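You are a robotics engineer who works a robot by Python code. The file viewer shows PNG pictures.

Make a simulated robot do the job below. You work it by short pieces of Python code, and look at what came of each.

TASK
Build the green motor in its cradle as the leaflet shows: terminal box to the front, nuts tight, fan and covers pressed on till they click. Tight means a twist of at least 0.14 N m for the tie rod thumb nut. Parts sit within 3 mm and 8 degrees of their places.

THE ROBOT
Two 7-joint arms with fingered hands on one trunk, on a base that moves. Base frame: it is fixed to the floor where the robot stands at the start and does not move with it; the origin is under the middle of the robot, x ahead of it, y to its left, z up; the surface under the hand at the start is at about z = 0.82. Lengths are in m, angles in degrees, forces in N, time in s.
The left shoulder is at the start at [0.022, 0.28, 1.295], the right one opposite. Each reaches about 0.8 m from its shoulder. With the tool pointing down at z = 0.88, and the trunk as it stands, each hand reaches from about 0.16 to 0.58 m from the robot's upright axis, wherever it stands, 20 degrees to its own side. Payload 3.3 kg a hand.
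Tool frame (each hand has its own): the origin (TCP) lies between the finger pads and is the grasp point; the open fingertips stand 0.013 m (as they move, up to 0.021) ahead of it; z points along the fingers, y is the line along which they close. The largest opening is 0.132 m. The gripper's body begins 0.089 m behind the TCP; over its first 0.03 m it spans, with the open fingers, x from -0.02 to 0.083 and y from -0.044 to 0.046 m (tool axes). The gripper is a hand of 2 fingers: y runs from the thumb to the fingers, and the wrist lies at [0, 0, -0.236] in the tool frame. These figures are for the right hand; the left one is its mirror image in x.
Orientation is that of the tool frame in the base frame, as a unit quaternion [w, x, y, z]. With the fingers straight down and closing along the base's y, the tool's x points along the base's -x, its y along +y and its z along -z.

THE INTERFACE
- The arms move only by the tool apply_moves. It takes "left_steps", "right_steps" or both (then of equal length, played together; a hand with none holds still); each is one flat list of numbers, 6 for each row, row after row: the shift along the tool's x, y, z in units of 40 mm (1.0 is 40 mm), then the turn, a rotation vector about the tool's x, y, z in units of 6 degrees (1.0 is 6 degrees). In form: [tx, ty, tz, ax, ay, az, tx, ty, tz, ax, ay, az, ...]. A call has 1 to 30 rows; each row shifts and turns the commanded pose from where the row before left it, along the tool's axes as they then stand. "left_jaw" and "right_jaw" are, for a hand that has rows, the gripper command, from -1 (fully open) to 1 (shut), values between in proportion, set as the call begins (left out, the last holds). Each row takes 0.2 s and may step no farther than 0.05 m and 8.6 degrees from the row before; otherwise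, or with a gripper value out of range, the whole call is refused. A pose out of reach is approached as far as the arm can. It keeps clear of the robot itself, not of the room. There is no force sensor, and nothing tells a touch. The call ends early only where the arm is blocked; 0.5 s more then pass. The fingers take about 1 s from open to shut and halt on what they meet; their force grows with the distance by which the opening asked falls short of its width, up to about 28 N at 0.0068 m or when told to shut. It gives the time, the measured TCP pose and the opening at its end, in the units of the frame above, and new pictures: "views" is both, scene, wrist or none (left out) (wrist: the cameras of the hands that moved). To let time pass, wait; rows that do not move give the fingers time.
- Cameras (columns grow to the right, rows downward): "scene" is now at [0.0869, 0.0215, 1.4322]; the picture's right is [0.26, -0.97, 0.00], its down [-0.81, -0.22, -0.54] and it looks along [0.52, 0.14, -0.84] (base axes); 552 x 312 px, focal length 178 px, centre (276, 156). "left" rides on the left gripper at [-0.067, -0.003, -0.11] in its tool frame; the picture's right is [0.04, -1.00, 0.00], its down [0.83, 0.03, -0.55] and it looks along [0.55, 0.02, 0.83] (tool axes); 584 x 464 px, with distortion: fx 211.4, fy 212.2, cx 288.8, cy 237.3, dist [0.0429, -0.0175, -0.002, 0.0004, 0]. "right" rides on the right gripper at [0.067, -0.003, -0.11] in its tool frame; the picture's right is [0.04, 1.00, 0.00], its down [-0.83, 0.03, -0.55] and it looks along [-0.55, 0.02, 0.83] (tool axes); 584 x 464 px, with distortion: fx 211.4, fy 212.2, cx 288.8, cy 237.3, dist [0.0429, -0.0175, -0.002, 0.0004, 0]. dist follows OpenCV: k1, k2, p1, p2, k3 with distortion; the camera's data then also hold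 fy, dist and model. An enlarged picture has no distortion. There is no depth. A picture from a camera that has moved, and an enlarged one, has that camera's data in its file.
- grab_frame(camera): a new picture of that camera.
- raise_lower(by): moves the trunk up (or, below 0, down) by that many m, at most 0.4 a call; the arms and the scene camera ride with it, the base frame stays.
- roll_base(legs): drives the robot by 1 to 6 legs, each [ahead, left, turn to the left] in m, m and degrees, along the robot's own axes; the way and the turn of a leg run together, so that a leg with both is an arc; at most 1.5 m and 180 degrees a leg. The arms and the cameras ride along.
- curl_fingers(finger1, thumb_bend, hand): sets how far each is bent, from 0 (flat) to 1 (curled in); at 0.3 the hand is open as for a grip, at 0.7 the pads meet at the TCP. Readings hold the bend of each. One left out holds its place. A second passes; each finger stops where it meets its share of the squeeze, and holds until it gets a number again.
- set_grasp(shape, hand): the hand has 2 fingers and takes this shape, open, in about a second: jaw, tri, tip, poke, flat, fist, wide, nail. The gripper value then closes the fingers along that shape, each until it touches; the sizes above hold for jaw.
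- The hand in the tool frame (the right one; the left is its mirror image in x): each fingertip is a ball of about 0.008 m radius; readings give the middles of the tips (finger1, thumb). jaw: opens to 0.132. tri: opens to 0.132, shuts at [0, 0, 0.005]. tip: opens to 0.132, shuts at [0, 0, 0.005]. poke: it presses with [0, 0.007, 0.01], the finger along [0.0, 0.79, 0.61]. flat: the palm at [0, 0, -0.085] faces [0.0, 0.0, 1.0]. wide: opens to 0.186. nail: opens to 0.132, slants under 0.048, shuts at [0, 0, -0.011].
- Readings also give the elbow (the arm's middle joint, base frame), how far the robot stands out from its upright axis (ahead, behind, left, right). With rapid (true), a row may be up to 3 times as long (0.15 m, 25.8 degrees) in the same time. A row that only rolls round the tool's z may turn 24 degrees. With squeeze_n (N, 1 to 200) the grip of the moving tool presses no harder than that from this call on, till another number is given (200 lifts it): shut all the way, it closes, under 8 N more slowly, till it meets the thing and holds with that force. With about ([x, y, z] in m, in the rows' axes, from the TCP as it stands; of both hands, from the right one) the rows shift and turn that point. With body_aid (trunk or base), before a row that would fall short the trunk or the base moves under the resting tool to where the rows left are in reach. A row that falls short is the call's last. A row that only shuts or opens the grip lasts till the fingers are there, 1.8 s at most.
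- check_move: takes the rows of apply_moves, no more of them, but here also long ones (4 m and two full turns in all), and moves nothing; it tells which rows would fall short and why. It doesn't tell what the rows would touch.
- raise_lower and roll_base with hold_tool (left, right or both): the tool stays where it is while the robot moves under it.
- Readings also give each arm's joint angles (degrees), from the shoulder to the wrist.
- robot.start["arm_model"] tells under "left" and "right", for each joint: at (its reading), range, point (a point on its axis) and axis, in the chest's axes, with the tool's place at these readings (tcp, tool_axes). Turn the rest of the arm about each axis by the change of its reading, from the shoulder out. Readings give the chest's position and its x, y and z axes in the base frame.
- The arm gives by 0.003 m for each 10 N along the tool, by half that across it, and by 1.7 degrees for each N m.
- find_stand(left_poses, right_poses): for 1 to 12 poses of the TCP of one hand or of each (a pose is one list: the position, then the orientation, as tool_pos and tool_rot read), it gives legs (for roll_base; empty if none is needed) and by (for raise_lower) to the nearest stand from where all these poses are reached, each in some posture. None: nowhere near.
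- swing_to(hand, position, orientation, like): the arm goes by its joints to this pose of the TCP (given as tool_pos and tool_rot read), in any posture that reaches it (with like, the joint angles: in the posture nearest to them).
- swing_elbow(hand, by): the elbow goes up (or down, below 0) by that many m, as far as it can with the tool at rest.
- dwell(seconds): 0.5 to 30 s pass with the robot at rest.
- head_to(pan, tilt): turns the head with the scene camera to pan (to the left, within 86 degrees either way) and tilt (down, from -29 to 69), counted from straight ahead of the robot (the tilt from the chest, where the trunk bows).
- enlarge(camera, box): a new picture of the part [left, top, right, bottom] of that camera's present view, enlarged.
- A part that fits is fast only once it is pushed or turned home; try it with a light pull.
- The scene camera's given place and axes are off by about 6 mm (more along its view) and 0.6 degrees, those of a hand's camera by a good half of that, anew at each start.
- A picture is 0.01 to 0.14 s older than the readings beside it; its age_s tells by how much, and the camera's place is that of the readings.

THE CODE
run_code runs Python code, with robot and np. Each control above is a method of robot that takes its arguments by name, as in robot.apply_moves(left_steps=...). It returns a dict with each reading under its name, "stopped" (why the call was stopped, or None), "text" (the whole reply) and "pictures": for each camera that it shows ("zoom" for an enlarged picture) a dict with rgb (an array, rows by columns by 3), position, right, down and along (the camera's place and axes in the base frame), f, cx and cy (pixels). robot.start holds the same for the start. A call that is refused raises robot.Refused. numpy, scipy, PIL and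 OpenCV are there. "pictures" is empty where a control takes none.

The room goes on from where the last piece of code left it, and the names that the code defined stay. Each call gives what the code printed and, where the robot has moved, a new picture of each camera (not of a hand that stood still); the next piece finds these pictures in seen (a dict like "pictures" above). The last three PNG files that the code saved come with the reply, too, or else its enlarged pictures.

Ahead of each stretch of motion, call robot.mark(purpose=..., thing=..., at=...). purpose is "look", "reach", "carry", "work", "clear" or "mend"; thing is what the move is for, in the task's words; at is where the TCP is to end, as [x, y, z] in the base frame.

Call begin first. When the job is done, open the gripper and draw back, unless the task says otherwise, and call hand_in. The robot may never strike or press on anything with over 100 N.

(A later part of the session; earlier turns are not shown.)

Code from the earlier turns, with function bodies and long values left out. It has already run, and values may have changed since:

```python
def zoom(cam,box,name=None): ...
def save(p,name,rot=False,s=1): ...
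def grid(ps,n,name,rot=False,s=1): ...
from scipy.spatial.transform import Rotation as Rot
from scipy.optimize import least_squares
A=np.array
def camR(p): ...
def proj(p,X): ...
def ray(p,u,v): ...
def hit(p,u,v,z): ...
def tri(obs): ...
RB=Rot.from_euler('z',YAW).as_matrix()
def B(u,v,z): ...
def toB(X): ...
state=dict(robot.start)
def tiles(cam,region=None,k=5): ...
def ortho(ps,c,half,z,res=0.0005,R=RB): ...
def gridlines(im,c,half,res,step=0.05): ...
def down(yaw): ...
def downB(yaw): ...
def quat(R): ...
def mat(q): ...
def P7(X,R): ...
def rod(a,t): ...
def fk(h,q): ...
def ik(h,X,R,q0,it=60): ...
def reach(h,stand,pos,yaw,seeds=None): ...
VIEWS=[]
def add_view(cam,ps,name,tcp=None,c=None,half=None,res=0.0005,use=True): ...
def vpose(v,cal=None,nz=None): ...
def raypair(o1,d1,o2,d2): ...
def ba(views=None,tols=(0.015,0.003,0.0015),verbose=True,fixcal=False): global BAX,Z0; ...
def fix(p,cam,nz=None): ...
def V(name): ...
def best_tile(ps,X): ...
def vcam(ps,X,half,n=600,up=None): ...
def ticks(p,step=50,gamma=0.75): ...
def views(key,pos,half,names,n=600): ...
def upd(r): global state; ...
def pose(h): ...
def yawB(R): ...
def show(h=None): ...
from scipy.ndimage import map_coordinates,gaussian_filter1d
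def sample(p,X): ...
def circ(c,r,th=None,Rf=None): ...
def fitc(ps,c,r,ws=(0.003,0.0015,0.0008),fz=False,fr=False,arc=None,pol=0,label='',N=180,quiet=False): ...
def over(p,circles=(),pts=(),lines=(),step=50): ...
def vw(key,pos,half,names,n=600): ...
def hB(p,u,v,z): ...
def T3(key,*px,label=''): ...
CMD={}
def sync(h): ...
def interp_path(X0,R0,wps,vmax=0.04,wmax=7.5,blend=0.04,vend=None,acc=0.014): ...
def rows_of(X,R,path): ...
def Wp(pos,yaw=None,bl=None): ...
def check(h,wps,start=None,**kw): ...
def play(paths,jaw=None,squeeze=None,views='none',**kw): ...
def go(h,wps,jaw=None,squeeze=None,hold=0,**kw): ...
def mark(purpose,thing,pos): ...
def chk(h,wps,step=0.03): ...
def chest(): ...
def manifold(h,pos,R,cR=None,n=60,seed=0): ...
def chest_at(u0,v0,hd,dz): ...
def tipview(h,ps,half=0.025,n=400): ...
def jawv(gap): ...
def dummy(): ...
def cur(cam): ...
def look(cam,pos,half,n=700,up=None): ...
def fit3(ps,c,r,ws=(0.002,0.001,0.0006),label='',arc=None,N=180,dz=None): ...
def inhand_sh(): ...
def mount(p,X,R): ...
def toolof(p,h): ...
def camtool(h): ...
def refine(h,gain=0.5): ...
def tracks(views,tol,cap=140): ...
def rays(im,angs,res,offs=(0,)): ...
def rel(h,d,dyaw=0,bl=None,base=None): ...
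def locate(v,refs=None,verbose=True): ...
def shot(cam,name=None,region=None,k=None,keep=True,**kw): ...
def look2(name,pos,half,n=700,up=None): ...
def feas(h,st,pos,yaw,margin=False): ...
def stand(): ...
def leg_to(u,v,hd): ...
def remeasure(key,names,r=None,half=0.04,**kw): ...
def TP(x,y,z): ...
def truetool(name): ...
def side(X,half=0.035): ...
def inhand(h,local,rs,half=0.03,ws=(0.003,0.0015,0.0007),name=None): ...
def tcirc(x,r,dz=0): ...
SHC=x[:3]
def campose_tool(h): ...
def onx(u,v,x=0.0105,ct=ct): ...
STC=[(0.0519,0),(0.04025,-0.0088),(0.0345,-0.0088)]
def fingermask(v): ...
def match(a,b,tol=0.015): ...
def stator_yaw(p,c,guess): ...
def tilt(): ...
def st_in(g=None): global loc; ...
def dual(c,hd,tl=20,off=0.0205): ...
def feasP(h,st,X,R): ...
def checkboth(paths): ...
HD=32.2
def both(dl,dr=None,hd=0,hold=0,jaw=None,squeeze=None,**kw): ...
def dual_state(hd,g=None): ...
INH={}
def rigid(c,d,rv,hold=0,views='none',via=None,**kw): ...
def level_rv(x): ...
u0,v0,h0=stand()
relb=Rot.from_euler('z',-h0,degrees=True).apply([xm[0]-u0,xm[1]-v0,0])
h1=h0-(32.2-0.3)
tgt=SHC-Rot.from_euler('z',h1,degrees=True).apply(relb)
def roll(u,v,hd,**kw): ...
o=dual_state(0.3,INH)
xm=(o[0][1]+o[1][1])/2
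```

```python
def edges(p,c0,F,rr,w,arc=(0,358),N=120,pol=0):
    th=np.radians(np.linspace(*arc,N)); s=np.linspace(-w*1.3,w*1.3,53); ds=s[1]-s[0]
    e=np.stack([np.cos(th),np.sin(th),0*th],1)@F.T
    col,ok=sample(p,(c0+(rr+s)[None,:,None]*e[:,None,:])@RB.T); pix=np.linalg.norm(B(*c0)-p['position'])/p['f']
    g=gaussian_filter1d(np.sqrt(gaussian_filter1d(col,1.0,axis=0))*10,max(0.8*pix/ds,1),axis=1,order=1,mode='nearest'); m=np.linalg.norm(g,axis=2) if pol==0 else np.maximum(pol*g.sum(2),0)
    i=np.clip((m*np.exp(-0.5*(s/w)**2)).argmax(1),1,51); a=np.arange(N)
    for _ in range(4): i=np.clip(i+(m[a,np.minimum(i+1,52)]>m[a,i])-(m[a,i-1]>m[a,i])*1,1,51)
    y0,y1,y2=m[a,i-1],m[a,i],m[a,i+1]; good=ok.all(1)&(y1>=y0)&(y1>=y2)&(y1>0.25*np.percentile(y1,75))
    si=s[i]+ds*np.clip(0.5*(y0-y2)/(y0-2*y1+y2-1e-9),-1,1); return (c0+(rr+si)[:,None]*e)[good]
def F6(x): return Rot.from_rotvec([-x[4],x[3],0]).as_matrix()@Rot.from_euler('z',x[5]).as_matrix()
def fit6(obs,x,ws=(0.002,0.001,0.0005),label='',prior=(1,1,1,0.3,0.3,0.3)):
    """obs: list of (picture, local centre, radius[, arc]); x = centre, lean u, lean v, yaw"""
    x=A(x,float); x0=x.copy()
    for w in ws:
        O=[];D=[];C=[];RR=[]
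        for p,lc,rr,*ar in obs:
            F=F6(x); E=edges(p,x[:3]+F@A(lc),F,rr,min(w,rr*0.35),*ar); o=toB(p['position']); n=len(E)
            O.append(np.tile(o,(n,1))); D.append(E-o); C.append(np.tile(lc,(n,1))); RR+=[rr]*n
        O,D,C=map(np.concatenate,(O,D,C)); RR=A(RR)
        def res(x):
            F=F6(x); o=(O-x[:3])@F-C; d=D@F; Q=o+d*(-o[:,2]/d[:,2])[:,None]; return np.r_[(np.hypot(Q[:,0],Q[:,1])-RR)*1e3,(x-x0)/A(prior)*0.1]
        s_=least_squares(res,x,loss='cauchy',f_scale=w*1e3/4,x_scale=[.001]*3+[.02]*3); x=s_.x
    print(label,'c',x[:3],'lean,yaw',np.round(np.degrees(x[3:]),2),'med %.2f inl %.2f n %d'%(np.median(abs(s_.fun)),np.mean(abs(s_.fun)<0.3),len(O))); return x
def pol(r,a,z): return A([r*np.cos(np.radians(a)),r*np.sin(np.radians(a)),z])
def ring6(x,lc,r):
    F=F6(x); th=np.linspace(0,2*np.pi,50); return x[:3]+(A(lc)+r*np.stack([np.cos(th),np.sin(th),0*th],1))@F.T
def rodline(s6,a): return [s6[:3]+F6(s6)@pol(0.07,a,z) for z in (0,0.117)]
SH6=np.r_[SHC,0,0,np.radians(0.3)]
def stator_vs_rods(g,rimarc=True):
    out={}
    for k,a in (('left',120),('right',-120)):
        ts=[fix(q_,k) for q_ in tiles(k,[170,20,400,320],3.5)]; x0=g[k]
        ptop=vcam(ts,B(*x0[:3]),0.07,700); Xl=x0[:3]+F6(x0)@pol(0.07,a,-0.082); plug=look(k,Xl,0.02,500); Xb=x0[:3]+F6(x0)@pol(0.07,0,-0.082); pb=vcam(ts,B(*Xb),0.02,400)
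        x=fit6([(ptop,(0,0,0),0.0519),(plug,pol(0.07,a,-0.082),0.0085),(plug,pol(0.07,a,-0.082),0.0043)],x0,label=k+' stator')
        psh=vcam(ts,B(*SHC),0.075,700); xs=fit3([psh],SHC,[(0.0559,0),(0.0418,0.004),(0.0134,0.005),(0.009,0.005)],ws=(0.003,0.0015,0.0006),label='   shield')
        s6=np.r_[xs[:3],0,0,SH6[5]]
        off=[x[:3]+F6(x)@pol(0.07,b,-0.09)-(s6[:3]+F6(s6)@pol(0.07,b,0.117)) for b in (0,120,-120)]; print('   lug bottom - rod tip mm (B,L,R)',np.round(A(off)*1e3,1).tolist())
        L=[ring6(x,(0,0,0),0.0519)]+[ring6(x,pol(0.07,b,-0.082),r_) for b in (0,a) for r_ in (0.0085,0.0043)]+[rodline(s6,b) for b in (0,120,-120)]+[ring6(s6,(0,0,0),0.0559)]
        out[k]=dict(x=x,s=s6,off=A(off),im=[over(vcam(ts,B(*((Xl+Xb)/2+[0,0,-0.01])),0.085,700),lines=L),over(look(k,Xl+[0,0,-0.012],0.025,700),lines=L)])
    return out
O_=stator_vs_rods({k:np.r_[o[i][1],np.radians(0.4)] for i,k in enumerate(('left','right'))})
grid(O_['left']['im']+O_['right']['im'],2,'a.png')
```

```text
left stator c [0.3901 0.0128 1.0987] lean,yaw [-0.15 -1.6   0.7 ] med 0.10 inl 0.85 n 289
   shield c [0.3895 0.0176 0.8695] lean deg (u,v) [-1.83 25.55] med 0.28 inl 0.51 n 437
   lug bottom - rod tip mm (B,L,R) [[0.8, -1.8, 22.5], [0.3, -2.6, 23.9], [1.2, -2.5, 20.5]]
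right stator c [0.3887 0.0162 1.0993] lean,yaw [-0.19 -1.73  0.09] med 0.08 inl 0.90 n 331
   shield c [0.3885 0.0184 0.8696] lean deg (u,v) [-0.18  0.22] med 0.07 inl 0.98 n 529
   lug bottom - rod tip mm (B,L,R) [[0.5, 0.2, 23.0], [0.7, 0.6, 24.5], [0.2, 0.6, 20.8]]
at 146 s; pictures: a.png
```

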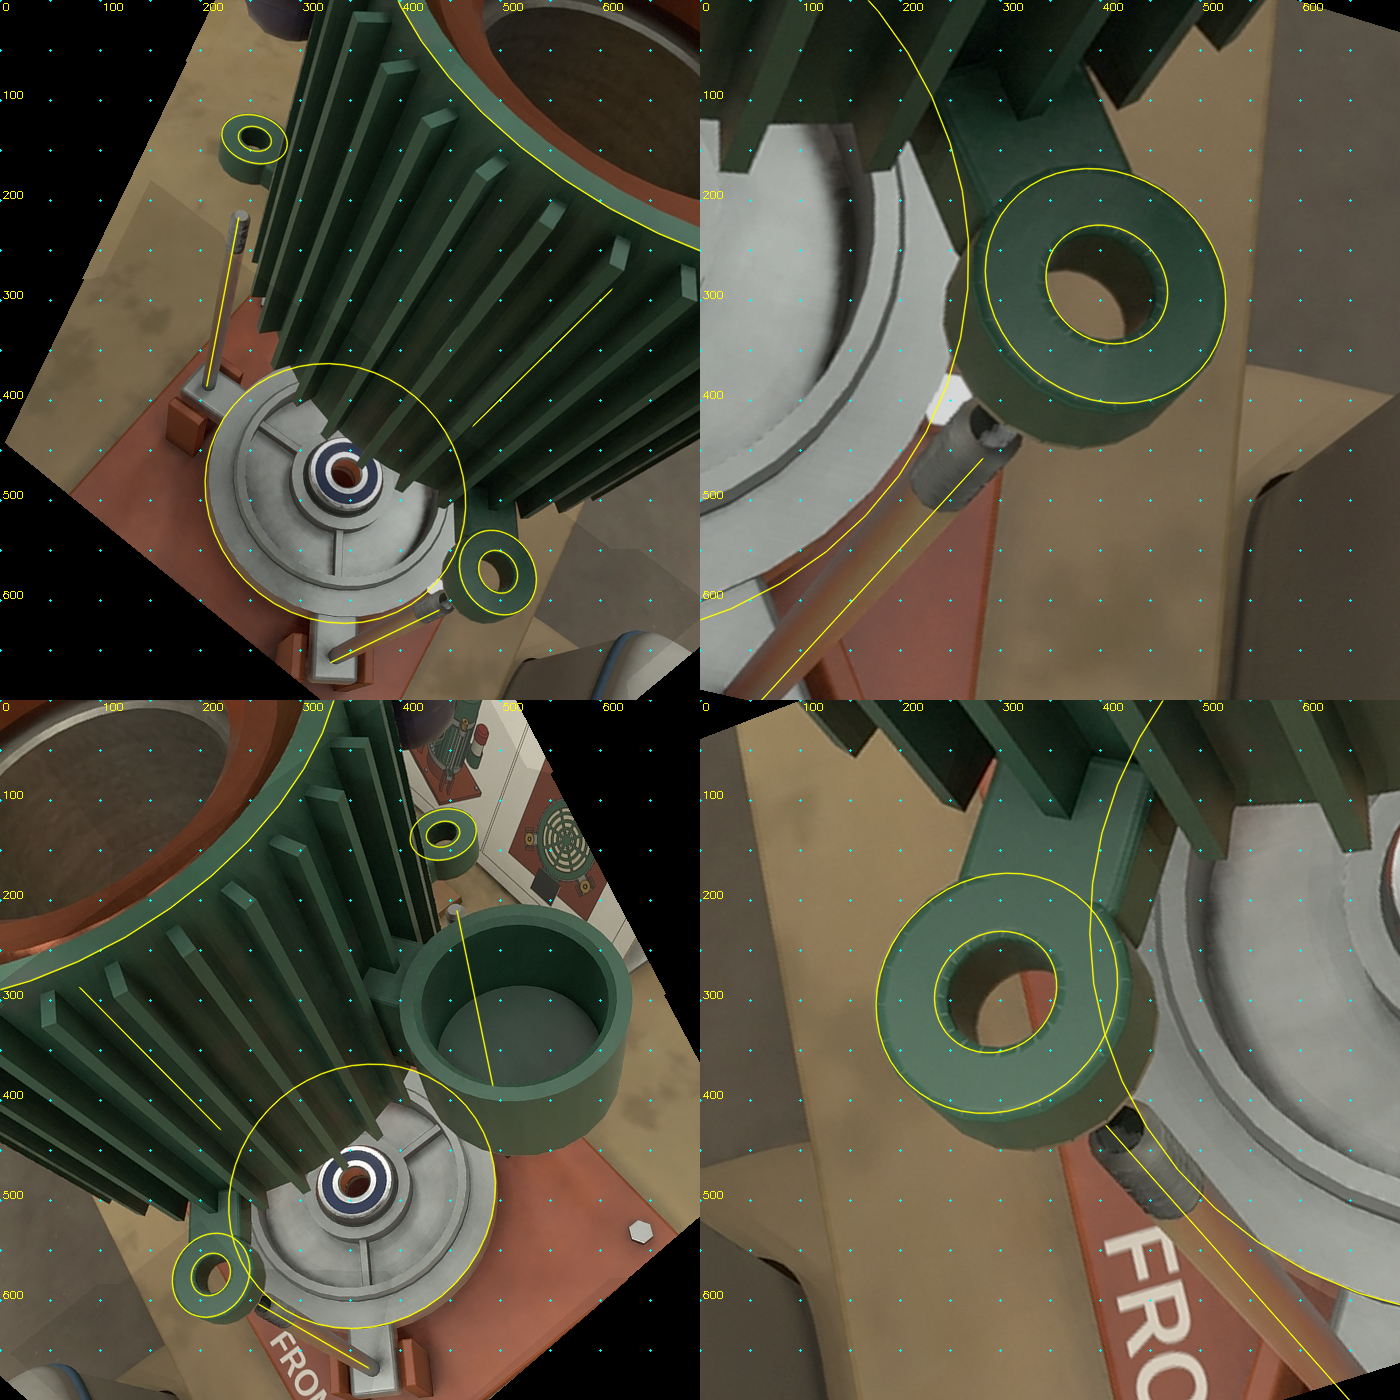

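```python
def coarse(p,c,circles,rng=0.005,step=0.001,zr=(0,)):
    best=None; th=np.linspace(0,2*np.pi,90,endpoint=False)
    g=np.arange(-rng,rng+1e-9,step); C=A([[a,b,z] for a in g for b in g for z in zr])+c; s=0
    for rr,dz in circles:
        e=np.stack([np.cos(th),np.sin(th),0*th],1)
        ci,o1=sample(p,(C[:,None]+[0,0,dz]+(rr-step*0.6)*e)@RB.T); co,o2=sample(p,(C[:,None]+[0,0,dz]+(rr+step*0.6)*e)@RB.T)
        s=s+(np.abs(np.sqrt(ci)-np.sqrt(co)).sum(2).clip(0,6)*o1*o2).mean(1)
    return C[np.argmax(s)]
def fitlevel(ps,c,circles,rng=0.004,label='',ws=(0.0012,0.0006),fz=False):
    c=coarse(ps[0],A(c[:3]),circles,rng)
    return fit6([(p,(0,0,dz),rr) for p in ps for rr,dz in circles],np.r_[c,0,0,0],ws=ws,label=label,prior=(1,1,1e-6 if fz else 1,1e-4,1e-4,1e-4))
SHB=[(0.0559,0),(0.0418,0.004),(0.0134,0.005),(0.009,0.005)]
def stator_vs_rods(g):
    out={}
    for k,a in (('left',120),('right',-120)):
        ts=[fix(q_,k) for q_ in tiles(k,[170,20,400,320],3.5)]; x0=g[k]
        ptop=vcam(ts,B(*x0[:3]),0.07,700); Xl=x0[:3]+F6(x0)@pol(0.07,a,-0.082); plug=look(k,Xl,0.02,500); Xb=x0[:3]+F6(x0)@pol(0.07,0,-0.082); pb=vcam(ts,B(*Xb),0.02,400)
        x=fit6([(ptop,(0,0,0),0.0519),(plug,pol(0.07,a,-0.082),0.0085),(plug,pol(0.07,a,-0.082),0.0043),(pb,pol(0.07,0,-0.082),0.0043)],x0,ws=(0.002,0.0015,0.001,0.0005),label=k+' stator')
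        xs=fitlevel([vcam(ts,B(*SHC),0.075,700)],SHC,SHB,label='   shield')
        s6=np.r_[xs[:3],0,0,SH6[5]]
        off=[x[:3]+F6(x)@pol(0.07,b,-0.09)-(s6[:3]+F6(s6)@pol(0.07,b,0.117)) for b in (0,120,-120)]; print('   lug bottom - rod tip mm (B,L,R)',np.round(A(off)*1e3,1).tolist())
        L=[ring6(x,(0,0,0),0.0519)]+[ring6(x,pol(0.07,b,-0.082),r_) for b in (0,a) for r_ in (0.0085,0.0043)]+[rodline(s6,b) for b in (0,a)]+[ring6(s6,(0,0,0),0.0559)]
        out[k]=dict(x=x,s=s6,off=A(off),im=[over(vcam(ts,B(*((Xl+Xb)/2+[0,0,-0.01])),0.085,600),lines=L),over(look(k,Xl+[0,0,-0.008],0.025,600),lines=L)])
    return out
def predict(O_):
    g={}
    for k in O_:
        X,R=camtool(k); x=O_[k]['x'].copy(); x[:3]=X+toB(R@INH[k]); x[3:5]=PT; g[k]=x
    return g
r=both((0,0.0017,-0.0147),(0,0.0017,-0.0133),vmax=0.006,acc=0.003)
o=dual_state(0.3,INH); PT=(o[0][1][3:5]+o[1][1][3:5])/2
O_=stator_vs_rods(predict(O_))
grid(O_['left']['im']+O_['right']['im'],2,'a.png')
```

```text
left err mm [5.88 3.7  0.25] deg [0.09 0.05 0.01]
left B [0.3896 0.0423 1.0698] yaw 90.41 lean [  0.16 -20.82] gap 0.0973 q [104.  17. -95. 104. -64.  12.   2.] tips [-0.0002  0.0561  0.0056 -0.0003 -0.0587  0.0049] t 147.7
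right err mm [ 3.3   3.   -1.04] deg [ 0.19 -0.13  0.32]
right B [ 0.3877 -0.0028  1.0698] yaw 90.72 lean [-0.05 18.46] gap 0.0969 q [108.  11. -99. 100. -62.  15.   3.] tips [ 0.0005  0.0563  0.0056  0.0004 -0.0587  0.0052] t 147.7
left c [0.3906 0.0186 1.085 ] lean deg (u,v) [-0.2  -0.84] med 0.05 inl 0.98 n 107
   ball rel stator [-0.0011  0.0216 -0.0197]
right c [0.39   0.0198 1.0841] lean deg (u,v) [-0.24 -1.07] med 0.03 inl 0.98 n 145
   ball rel stator [-0.0014 -0.0208 -0.0194]
left stator c [0.3906 0.0183 1.0849] lean,yaw [-0.22 -0.95  0.82] med 0.12 inl 0.75 n 389
   shield c [0.3894 0.0171 0.8701] lean,yaw [ 0.  0. -0.] med 0.10 inl 0.99 n 283
   lug bottom - rod tip mm (B,L,R) [[1.5, 3.4, 8.1], [1.0, 2.4, 8.7], [2.1, 2.4, 6.6]]
right stator c [0.3901 0.0199 1.084 ] lean,yaw [-0.3  -0.93  0.03] med 0.13 inl 0.80 n 450
   shield c [0.3892 0.0189 0.8678] lean,yaw [-0.  0.  0.] med 0.09 inl 0.97 n 322
   lug bottom - rod tip mm (B,L,R) [[1.4, 2.1, 9.6], [1.7, 2.5, 10.0], [1.1, 2.6, 8.0]]
at 148 s; pictures: scene, right, left, a.png
```

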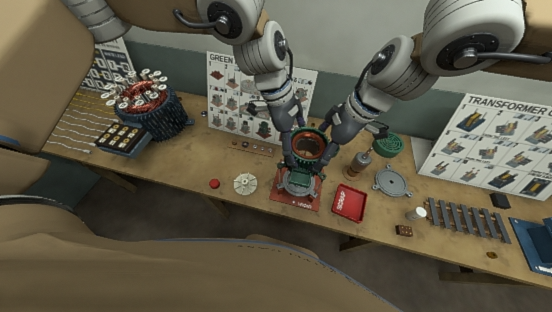

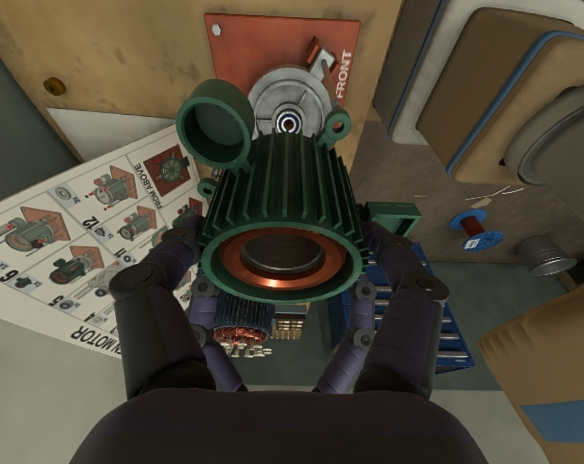

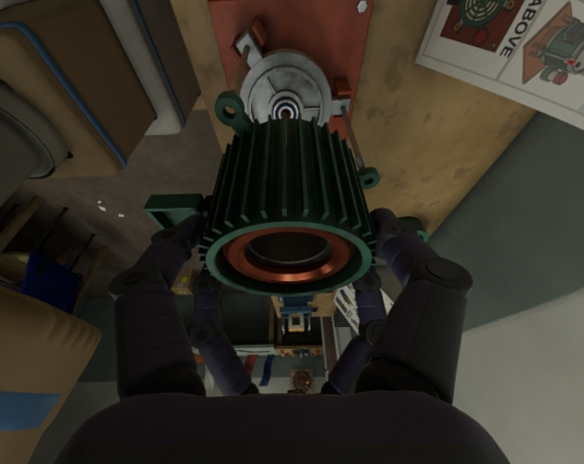

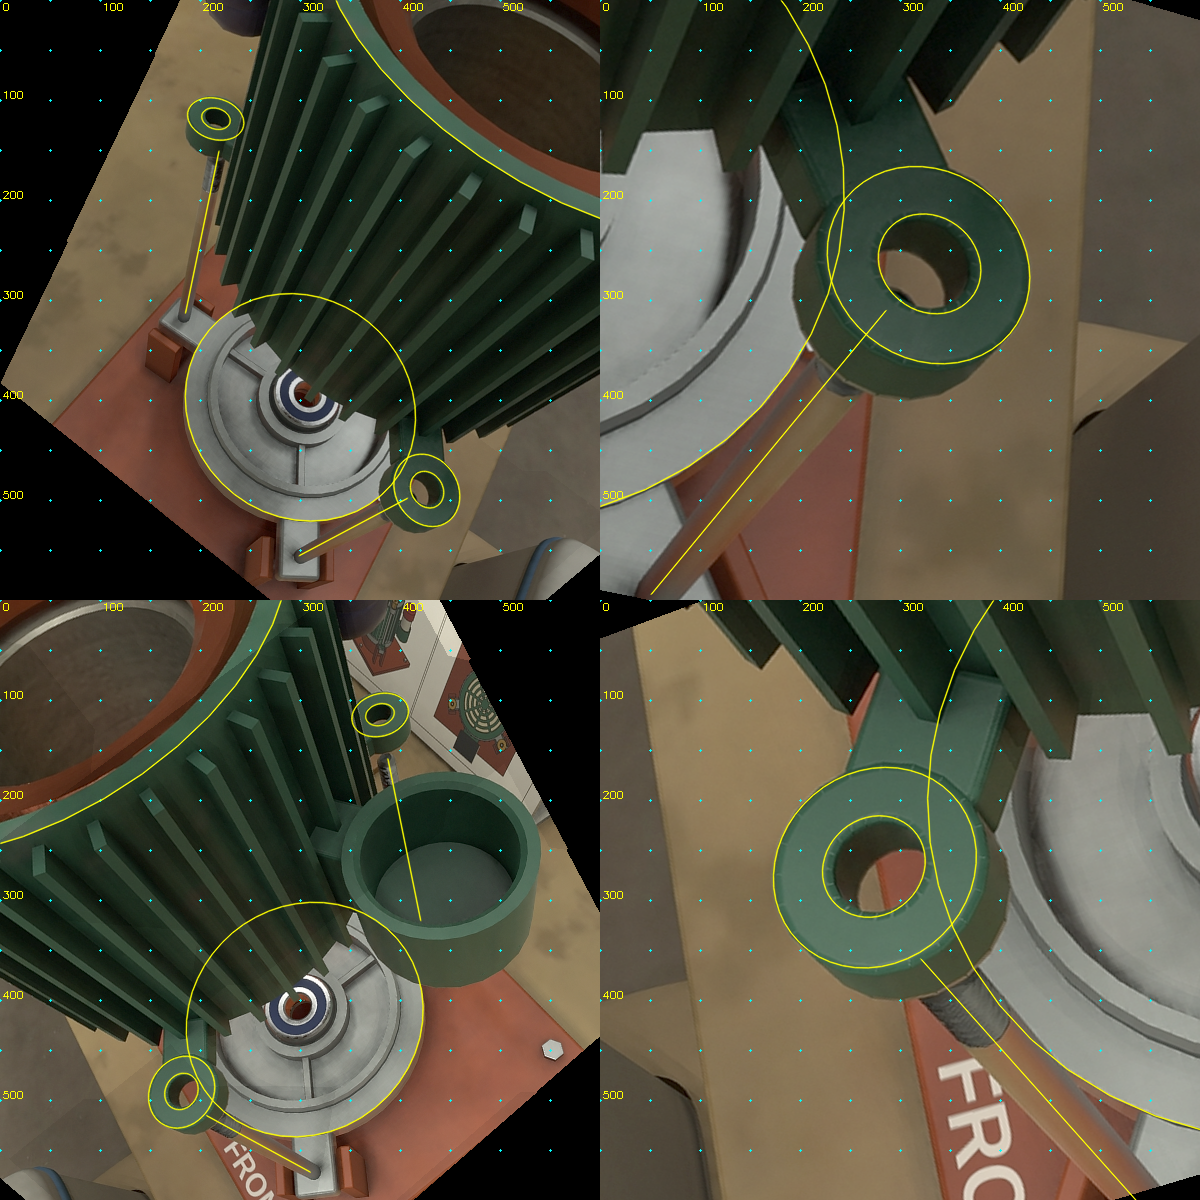

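```python
r=both((-0.0014,-0.0016,-0.0056),(-0.0014,-0.0016,-0.0044),vmax=0.003,acc=0.002)
o=dual_state(0.3,INH); PT=(o[0][1][3:5]+o[1][1][3:5])/2
O_=stator_vs_rods(predict(O_)); print(tilt())
grid(O_['left']['im']+O_['right']['im'],2,'a.png')
```

```text
left err mm [ 6.63  2.89 -0.05] deg [-0.07  0.07  0.  ]
left B [0.3889 0.0399 1.0639] yaw 90.40 lean [  0.14 -20.97] gap 0.0973 q [103.  16. -95. 104. -64.  11.   2.] tips [-0.0002  0.0561  0.0056 -0.0003 -0.0587  0.0049] t 148.5
right err mm [ 4.81  2.29 -0.44] deg [ 0.18 -0.14  0.39]
right B [ 0.3878 -0.0051  1.066 ] yaw 90.79 lean [-0.06 18.44] gap 0.0969 q [107.  12. -99. 101. -62.  14.   3.] tips [ 0.0005  0.0563  0.0056  0.0004 -0.0587  0.0052] t 148.5
left c [0.3891 0.0174 1.0791] lean deg (u,v) [-0.35  0.3 ] med 0.04 inl 0.99 n 113
   ball rel stator [-0.0012  0.021  -0.0202]
right c [0.3889 0.0187 1.0788] lean deg (u,v) [-0.26  0.21] med 0.04 inl 1.00 n 146
   ball rel stator [-0.0013 -0.0212 -0.0189]
left stator c [0.3891 0.0171 1.0789] lean,yaw [-0.38  0.28  0.94] med 0.13 inl 0.71 n 410
   shield c [0.3897 0.0174 0.8698] lean,yaw [0. 0. 0.] med 0.11 inl 0.99 n 285
   lug bottom - rod tip mm (B,L,R) [[0.0, 0.0, 2.5], [-0.6, -1.1, 1.6], [0.7, -1.1, 2.2]]
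right stator c [0.3889 0.0187 1.0788] lean,yaw [-0.31  0.31  0.05] med 0.12 inl 0.79 n 427
   shield c [0.3892 0.0194 0.8676] lean,yaw [-0.  0. -0.] med 0.06 inl 0.96 n 262
   lug bottom - rod tip mm (B,L,R) [[0.2, -1.4, 4.6], [0.5, -1.0, 3.7], [-0.0, -1.0, 4.4]]
[0.0127 0.0001]
at 149 s; pictures: scene, right, left, a.png
```

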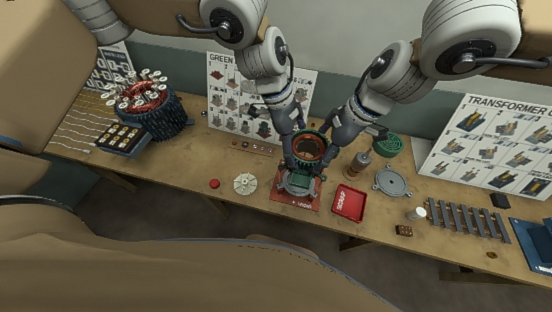

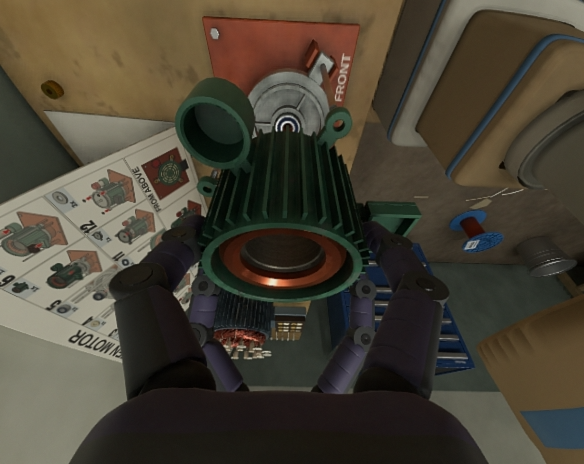

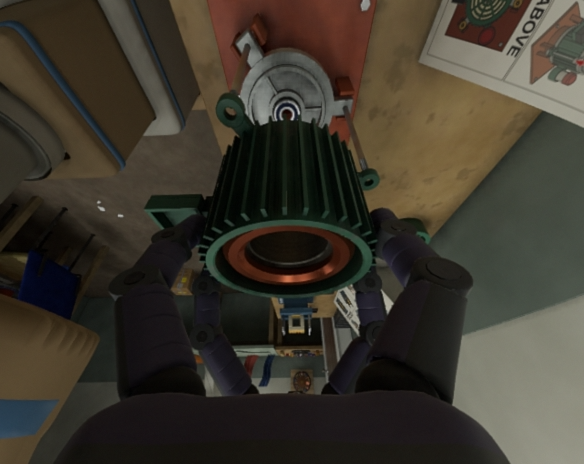

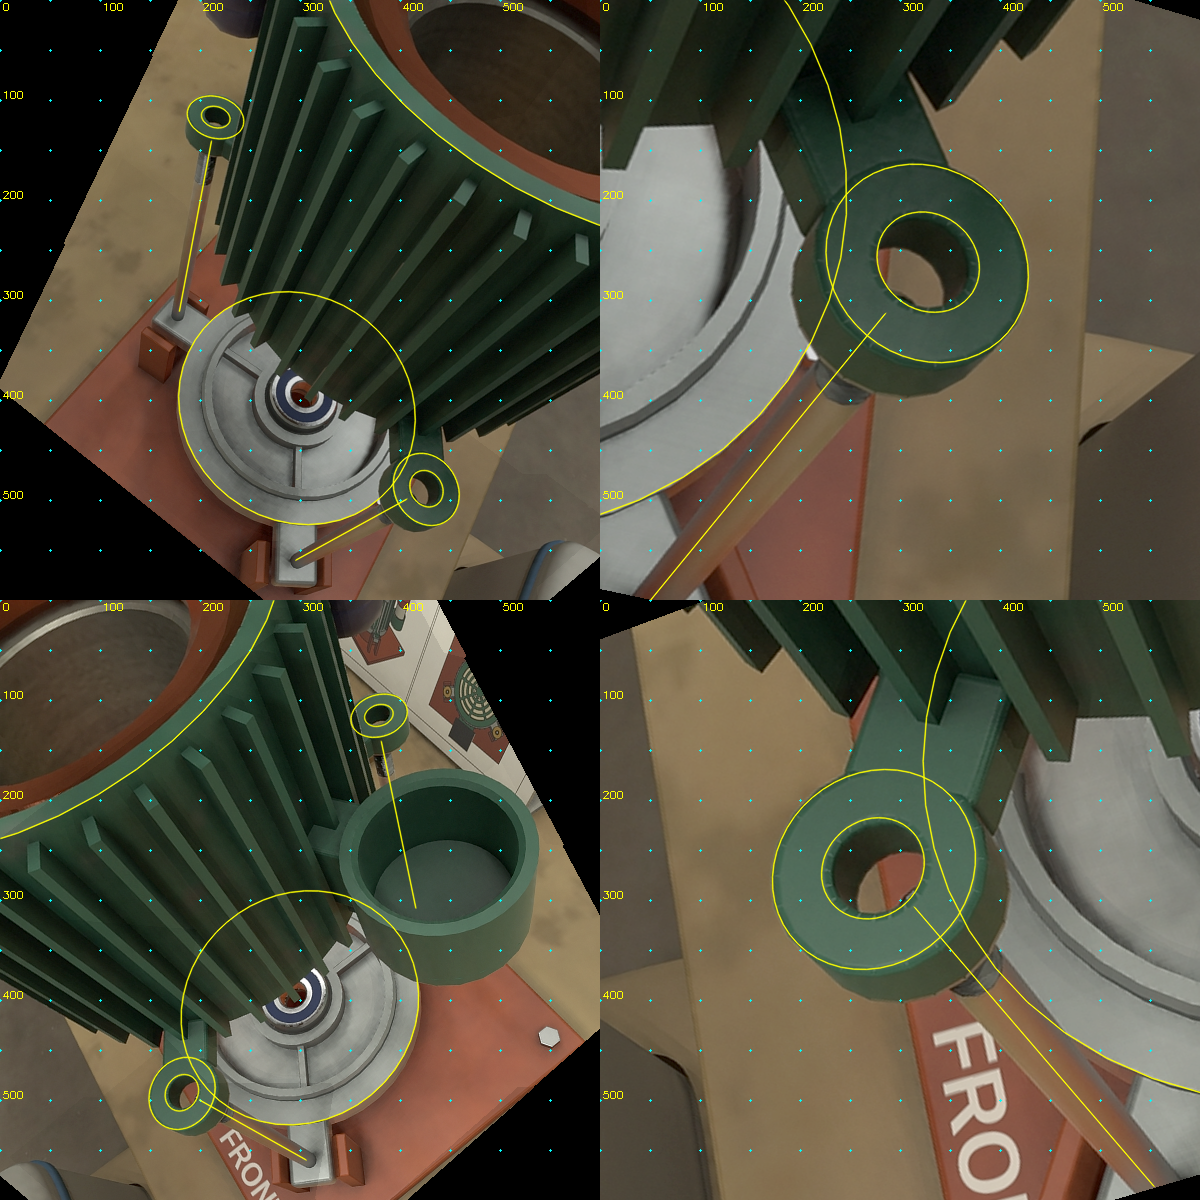

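```python
r=rigid(SHC,(0,0.0007,-0.015),(0,0,0),via=((0,0.0007,-0.002),0.001),vmax=0.003,acc=0.002); print(tilt())
o=dual_state(0.3,INH); PT=(o[0][1][3:5]+o[1][1][3:5])/2
O_=stator_vs_rods(predict(O_))
grid(O_['left']['im']+O_['right']['im'],2,'a.png')
```

```text
left err mm [ 4.17  2.64 -0.35] deg [-0.08 -0.06  0.19]
left B [0.3865 0.0404 1.0486] yaw 90.59 lean [  0.33 -20.98] gap 0.0973 q [101.  16. -96. 104. -63.  10.   1.] tips [-0.0002  0.0561  0.0056 -0.0003 -0.0587  0.0049] t 150.2
right err mm [ 3.38  3.63 -0.84] deg [ 0.18 -0.14  0.39]
right B [ 0.3864 -0.0031  1.0506] yaw 90.79 lean [-0.06 18.44] gap 0.0969 q [ 105.   11. -100.  101.  -61.   12.    3.] tips [ 0.0005  0.0563  0.0056  0.0004 -0.0587  0.0052] t 150.2
[0.0127 0.0001]
left c [0.3885 0.0179 1.0652] lean deg (u,v) [-0.3   0.51] med 0.04 inl 0.99 n 115
   ball rel stator [-0.0012  0.021  -0.0202]
right c [0.3874 0.0196 1.0644] lean deg (u,v) [-0.2   0.36] med 0.04 inl 0.99 n 140
   ball rel stator [-0.0014 -0.0214 -0.0188]
left stator c [0.3884 0.0175 1.0651] lean,yaw [-0.3   0.55  0.88] med 0.10 inl 0.78 n 345
   shield c [0.3888 0.0169 0.871 ] lean,yaw [ 0.  0. -0.] med 0.09 inl 0.97 n 229
   lug bottom - rod tip mm (B,L,R) [[0.1, 0.5, -12.6], [-0.5, -0.6, -13.7], [0.8, -0.5, -12.5]]
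right stator c [0.3874 0.02   1.0641] lean,yaw [-0.23  0.23  0.42] med 0.19 inl 0.68 n 446
   shield c [0.3877 0.0197 0.8676] lean,yaw [0. 0. 0.] med 0.05 inl 0.89 n 213
   lug bottom - rod tip mm (B,L,R) [[0.1, 0.2, -10.2], [-0.0, -0.1, -10.8], [0.2, -0.1, -10.3]]
at 150 s; pictures: scene, right, left, a.png
```

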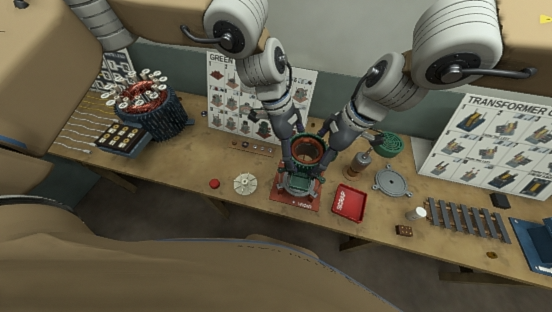

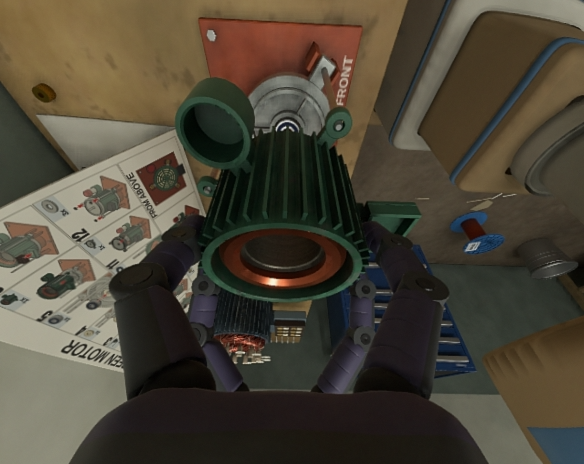

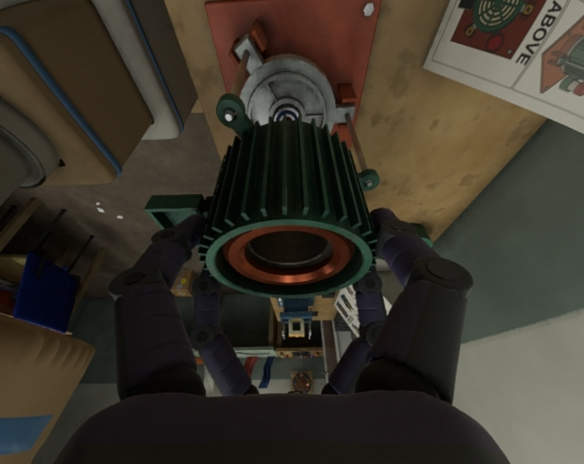

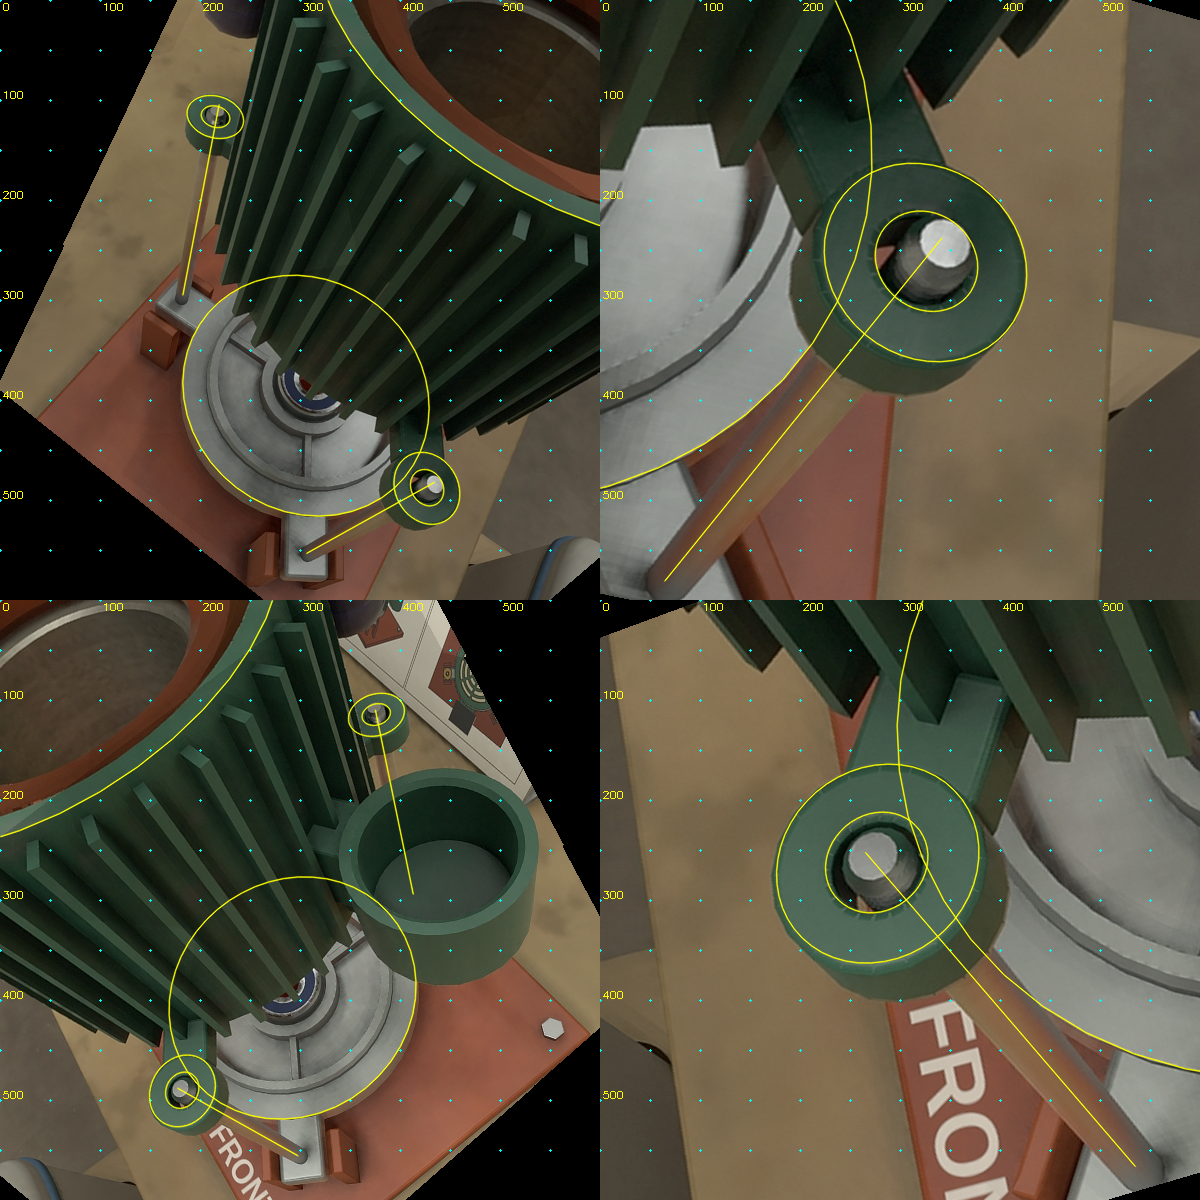

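```python
r=both((0,0,-0.095),vmax=0.012,acc=0.003); print(tilt())
o=dual_state(0.3,INH); PT=(o[0][1][3:5]+o[1][1][3:5])/2
O_=stator_vs_rods(predict(O_))
grid(O_['left']['im']+O_['right']['im'],2,'a.png')
```

```text
left err mm [4.96 4.08 1.55] deg [ 0.09 -0.1   0.1 ]
left B [0.3873 0.0418 0.9555] yaw 90.50 lean [  0.33 -20.82] gap 0.0974 q [  90.   15. -102.   99.  -56.   -1.   -7.] tips [-0.0002  0.0561  0.0056 -0.0003 -0.0587  0.0049] t 152.9
right err mm [ 5.01  3.5  -1.34] deg [0.04 0.03 0.42]
right B [ 0.388  -0.0032  0.9551] yaw 90.82 lean [-0.24 18.31] gap 0.0968 q [  93.   10. -107.   96.  -55.    2.   -4.] tips [ 0.0005  0.0563  0.0056  0.0004 -0.0587  0.0052] t 152.9
[0.0127 0.0001]
left c [0.3894 0.0184 0.9683] lean deg (u,v) [-0.38 -0.23] med 0.04 inl 0.98 n 107
   ball rel stator [-0.0012  0.0212 -0.0197]
right c [0.3893 0.019  0.9698] lean deg (u,v) [-0.16  0.04] med 0.04 inl 1.00 n 140
   ball rel stator [-0.0014 -0.0211 -0.0185]
left stator c [0.3894 0.0177 0.9681] lean,yaw [-0.23  0.22  0.38] med 0.13 inl 0.85 n 338
   shield c [0.3935 0.0182 0.8696] lean,yaw [-0. -0. -0.] med 0.31 inl 0.49 n 289
   lug bottom - rod tip mm (B,L,R) [[-3.8, -0.7, -108.2], [-3.9, -0.8, -108.8], [-3.7, -0.8, -108.4]]
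right stator c [0.3892 0.0196 0.9695] lean,yaw [-0.04 -0.25  0.52] med 0.11 inl 0.78 n 367
   shield c [0.3864 0.0194 0.8695] lean,yaw [ 0. -0.  0.] med 0.28 inl 0.52 n 315
   lug bottom - rod tip mm (B,L,R) [[2.9, 0.9, -107.0], [2.7, 0.4, -106.8], [3.1, 0.4, -107.3]]
at 153 s; pictures: scene, right, left, a.png
```

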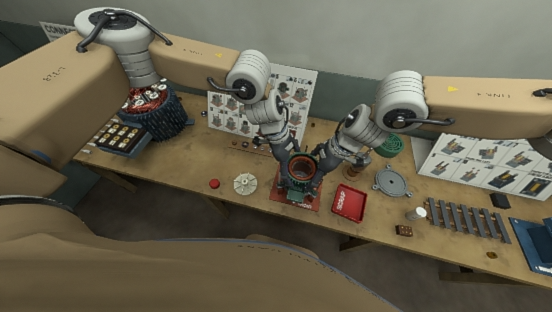

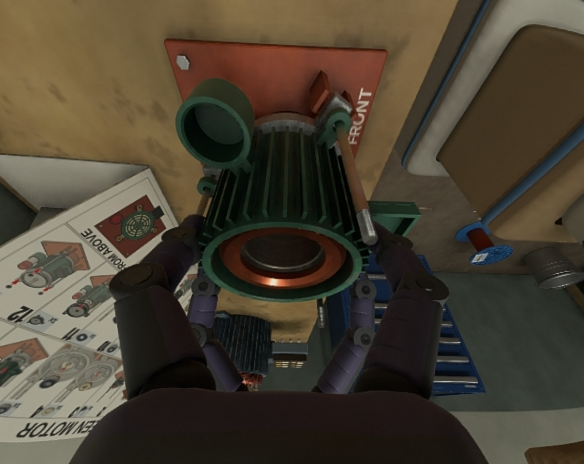

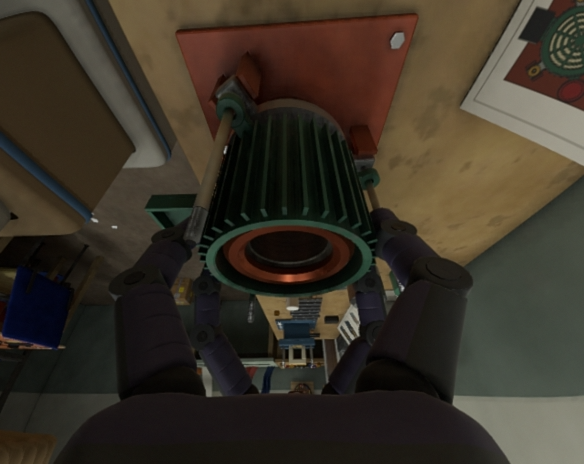

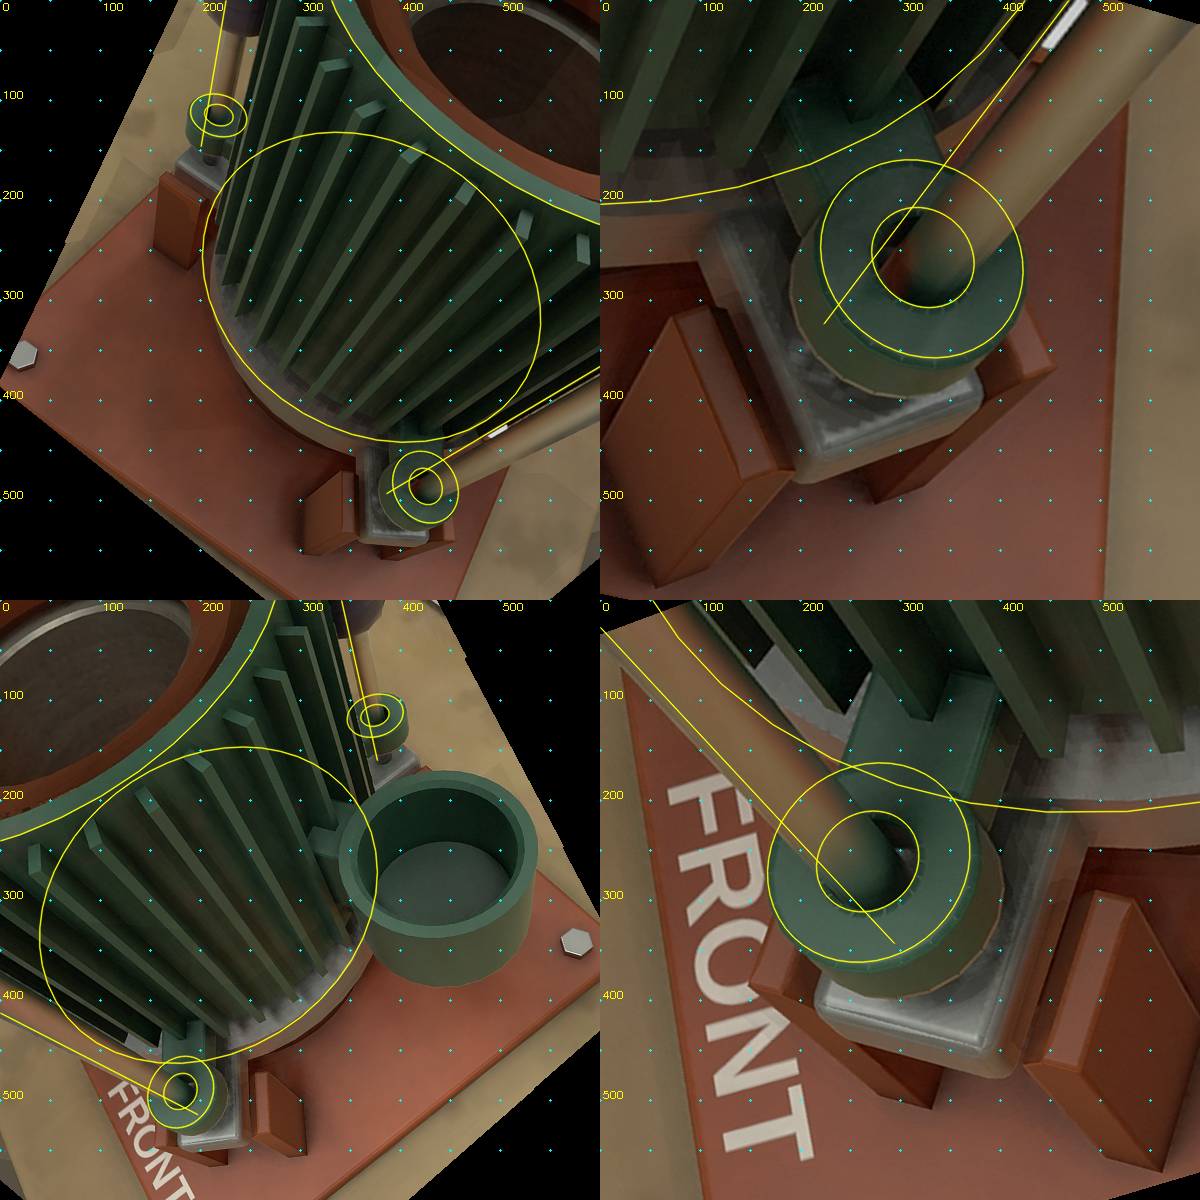

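```python
import inspect
print(tilt())
mark('carry','stator',(0.388,0.02,0.946))
r=both((0,0,-0.0105),hold=2,vmax=0.004,acc=0.003)
print(tilt())
o=dual_state(0.3,INH); dummy()
```

```text
[0.0127 0.0001]
left err mm [5.99 2.87 2.45] deg [-0.07  0.07  0.  ]
left B [0.3883 0.0406 0.9459] yaw 90.40 lean [  0.14 -20.97] gap 0.0974 q [  88.   15. -103.   98.  -55.   -1.   -8.] tips [-0.0002  0.0561  0.0056 -0.0003 -0.0587  0.0049] t 154.2
right err mm [4.51 2.81 0.86] deg [0.14 0.09 0.52]
right B [ 0.3875 -0.0039  0.9468] yaw 90.92 lean [-0.32 18.4 ] gap 0.0968 q [  92.    9. -107.   95.  -54.    2.   -5.] tips [ 0.0005  0.0563  0.0056  0.0004 -0.0587  0.0052] t 154.2
[0.0124 0.0001]
left c [0.3897 0.0186 0.96  ] lean deg (u,v) [-0.1 -0.2] med 0.04 inl 1.00 n 105
   ball rel stator [-0.0014  0.0212 -0.0199]
right c [0.3894 0.0192 0.9597] lean deg (u,v) [-0.03  0.12] med 0.04 inl 0.99 n 146
   ball rel stator [-0.0014 -0.0212 -0.0185]
at 154 s; pictures: scene, right, left, z.png
```

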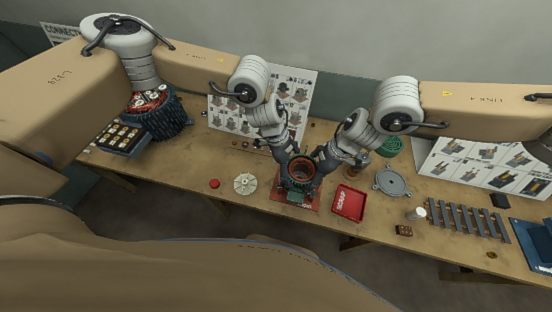

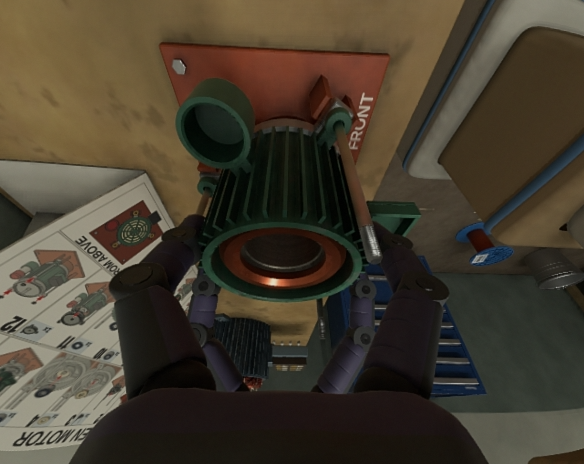

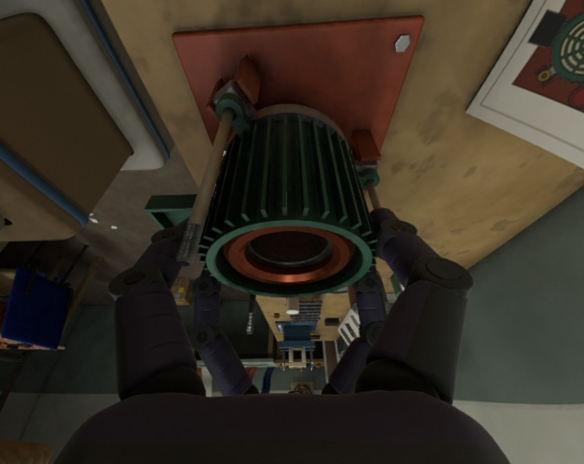

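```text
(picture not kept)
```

```python
mark('clear','stator',(0.388,0.07,1.03))
r=play({'left':[CMD['left']]*3,'right':[CMD['right']]*3},jaw={'left':1-0.118/0.093,'right':jawv(0.118)})
print(tilt())
o=dual_state(0.3,INH); dummy()
```

```text
left err mm [4.69 1.88 0.35] deg [-0.09 -0.09  0.03]
left B [0.387  0.0396 0.9438] yaw 90.43 lean [  0.3  -20.98] gap 0.1199 q [  88.   15. -103.   97.  -55.   -2.   -8.] tips [-0.0009  0.0674  0.006  -0.0004 -0.067   0.0045] t 155.6
right err mm [ 5.15  3.67 -0.54] deg [ 0.19 -0.11  0.16]
right B [ 0.3882 -0.003   0.9454] yaw 90.57 lean [-0.02 18.46] gap 0.1178 q [  92.    9. -107.   95.  -54.    2.   -5.] tips [ 0.0005  0.067   0.0048 -0.0002 -0.0669  0.0047] t 155.6
[0.0111 0.0001]
left c [0.3878 0.0158 0.9575] lean deg (u,v) [ 1.23 -1.13] med 0.12 inl 0.78 n 92
   ball rel stator [-0.0015  0.0221 -0.0198]
right c [0.3903 0.0192 0.9595] lean deg (u,v) [-0.1   0.08] med 0.04 inl 0.98 n 139
   ball rel stator [-0.0016 -0.0201 -0.0186]
at 156 s; pictures: scene, right, left, z.png
```

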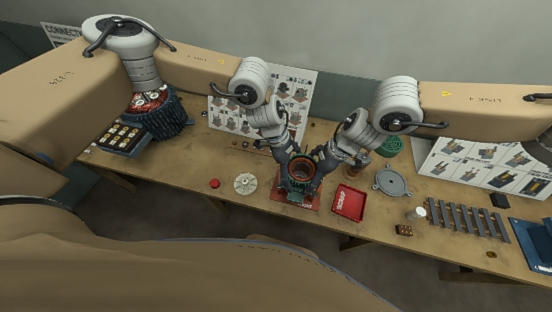

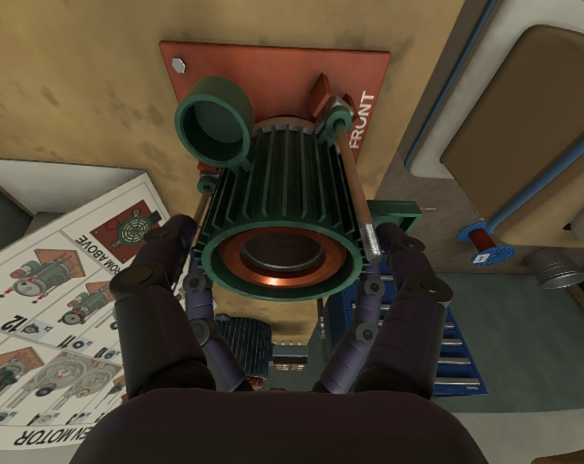

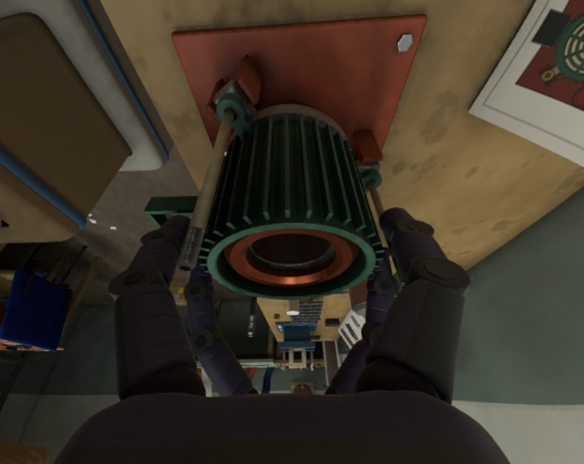

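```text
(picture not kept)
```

```python
print([v['name'] for v in VIEWS])
p=look('right',(0.430,-0.046,0.921),0.035,700)
pl=look('left',(0.311,0.02,0.924),0.05,700)
pr=look('right',(0.311,0.02,0.924),0.05,700)
x=fit3([p],A([0.430,-0.046,0.921]),[(0.016,0),(0.019,0)],ws=(0.003,0.0015,0.0007),label='cup')
grid([over(p,lines=[tcirc(x,0.016),tcirc(x,0.019)]),over(pl),over(pr)],3,'a.png')
```

```text
['start_scene', 'start_right', 'start_left', 's1_scene', 's1_right', 's1_left', 's2_right', 's2_left', 'h1_right', 'h2_right', 'h2_scene', 'c1_right', 'r1', 's2', 'c2_right', 'c2_left', 'c3_right', 'f0_left', 'p0_right', 'f0_scene', 'f1_left', 'f1_scene', 'f2_left', 'b0_left', 'b0_scene', 'st0_left', 'st1_scene', 'st2_scene', 'ro0_right', 'd0_left', 'd0_right', 'd0_scene']
cup c [ 0.428  -0.0481  0.9222] lean deg (u,v) [ 8.05 -5.41] med 0.35 inl 0.45 n 237
at 156 s; pictures: none, as the robot has not moved
```

View a.png

```text
The path a.png is not an absolute path, it should start with `/`. Maybe you meant /a.png?
```

```python
import os
print(os.getcwd(), os.listdir('.')[:20])
grid([over(p,lines=[tcirc(x,0.016),tcirc(x,0.019)]),over(pl),over(pr)],3,'b.png')
```

```text
/workdir/runs/start0 ['now.json', '.link', '.new', 'a.png', '.mark', 'c.png', '.shown', 'z.png', 'printed.txt', 'pics', 'b.png']
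at 156 s; pictures: none, as the robot has not moved
```

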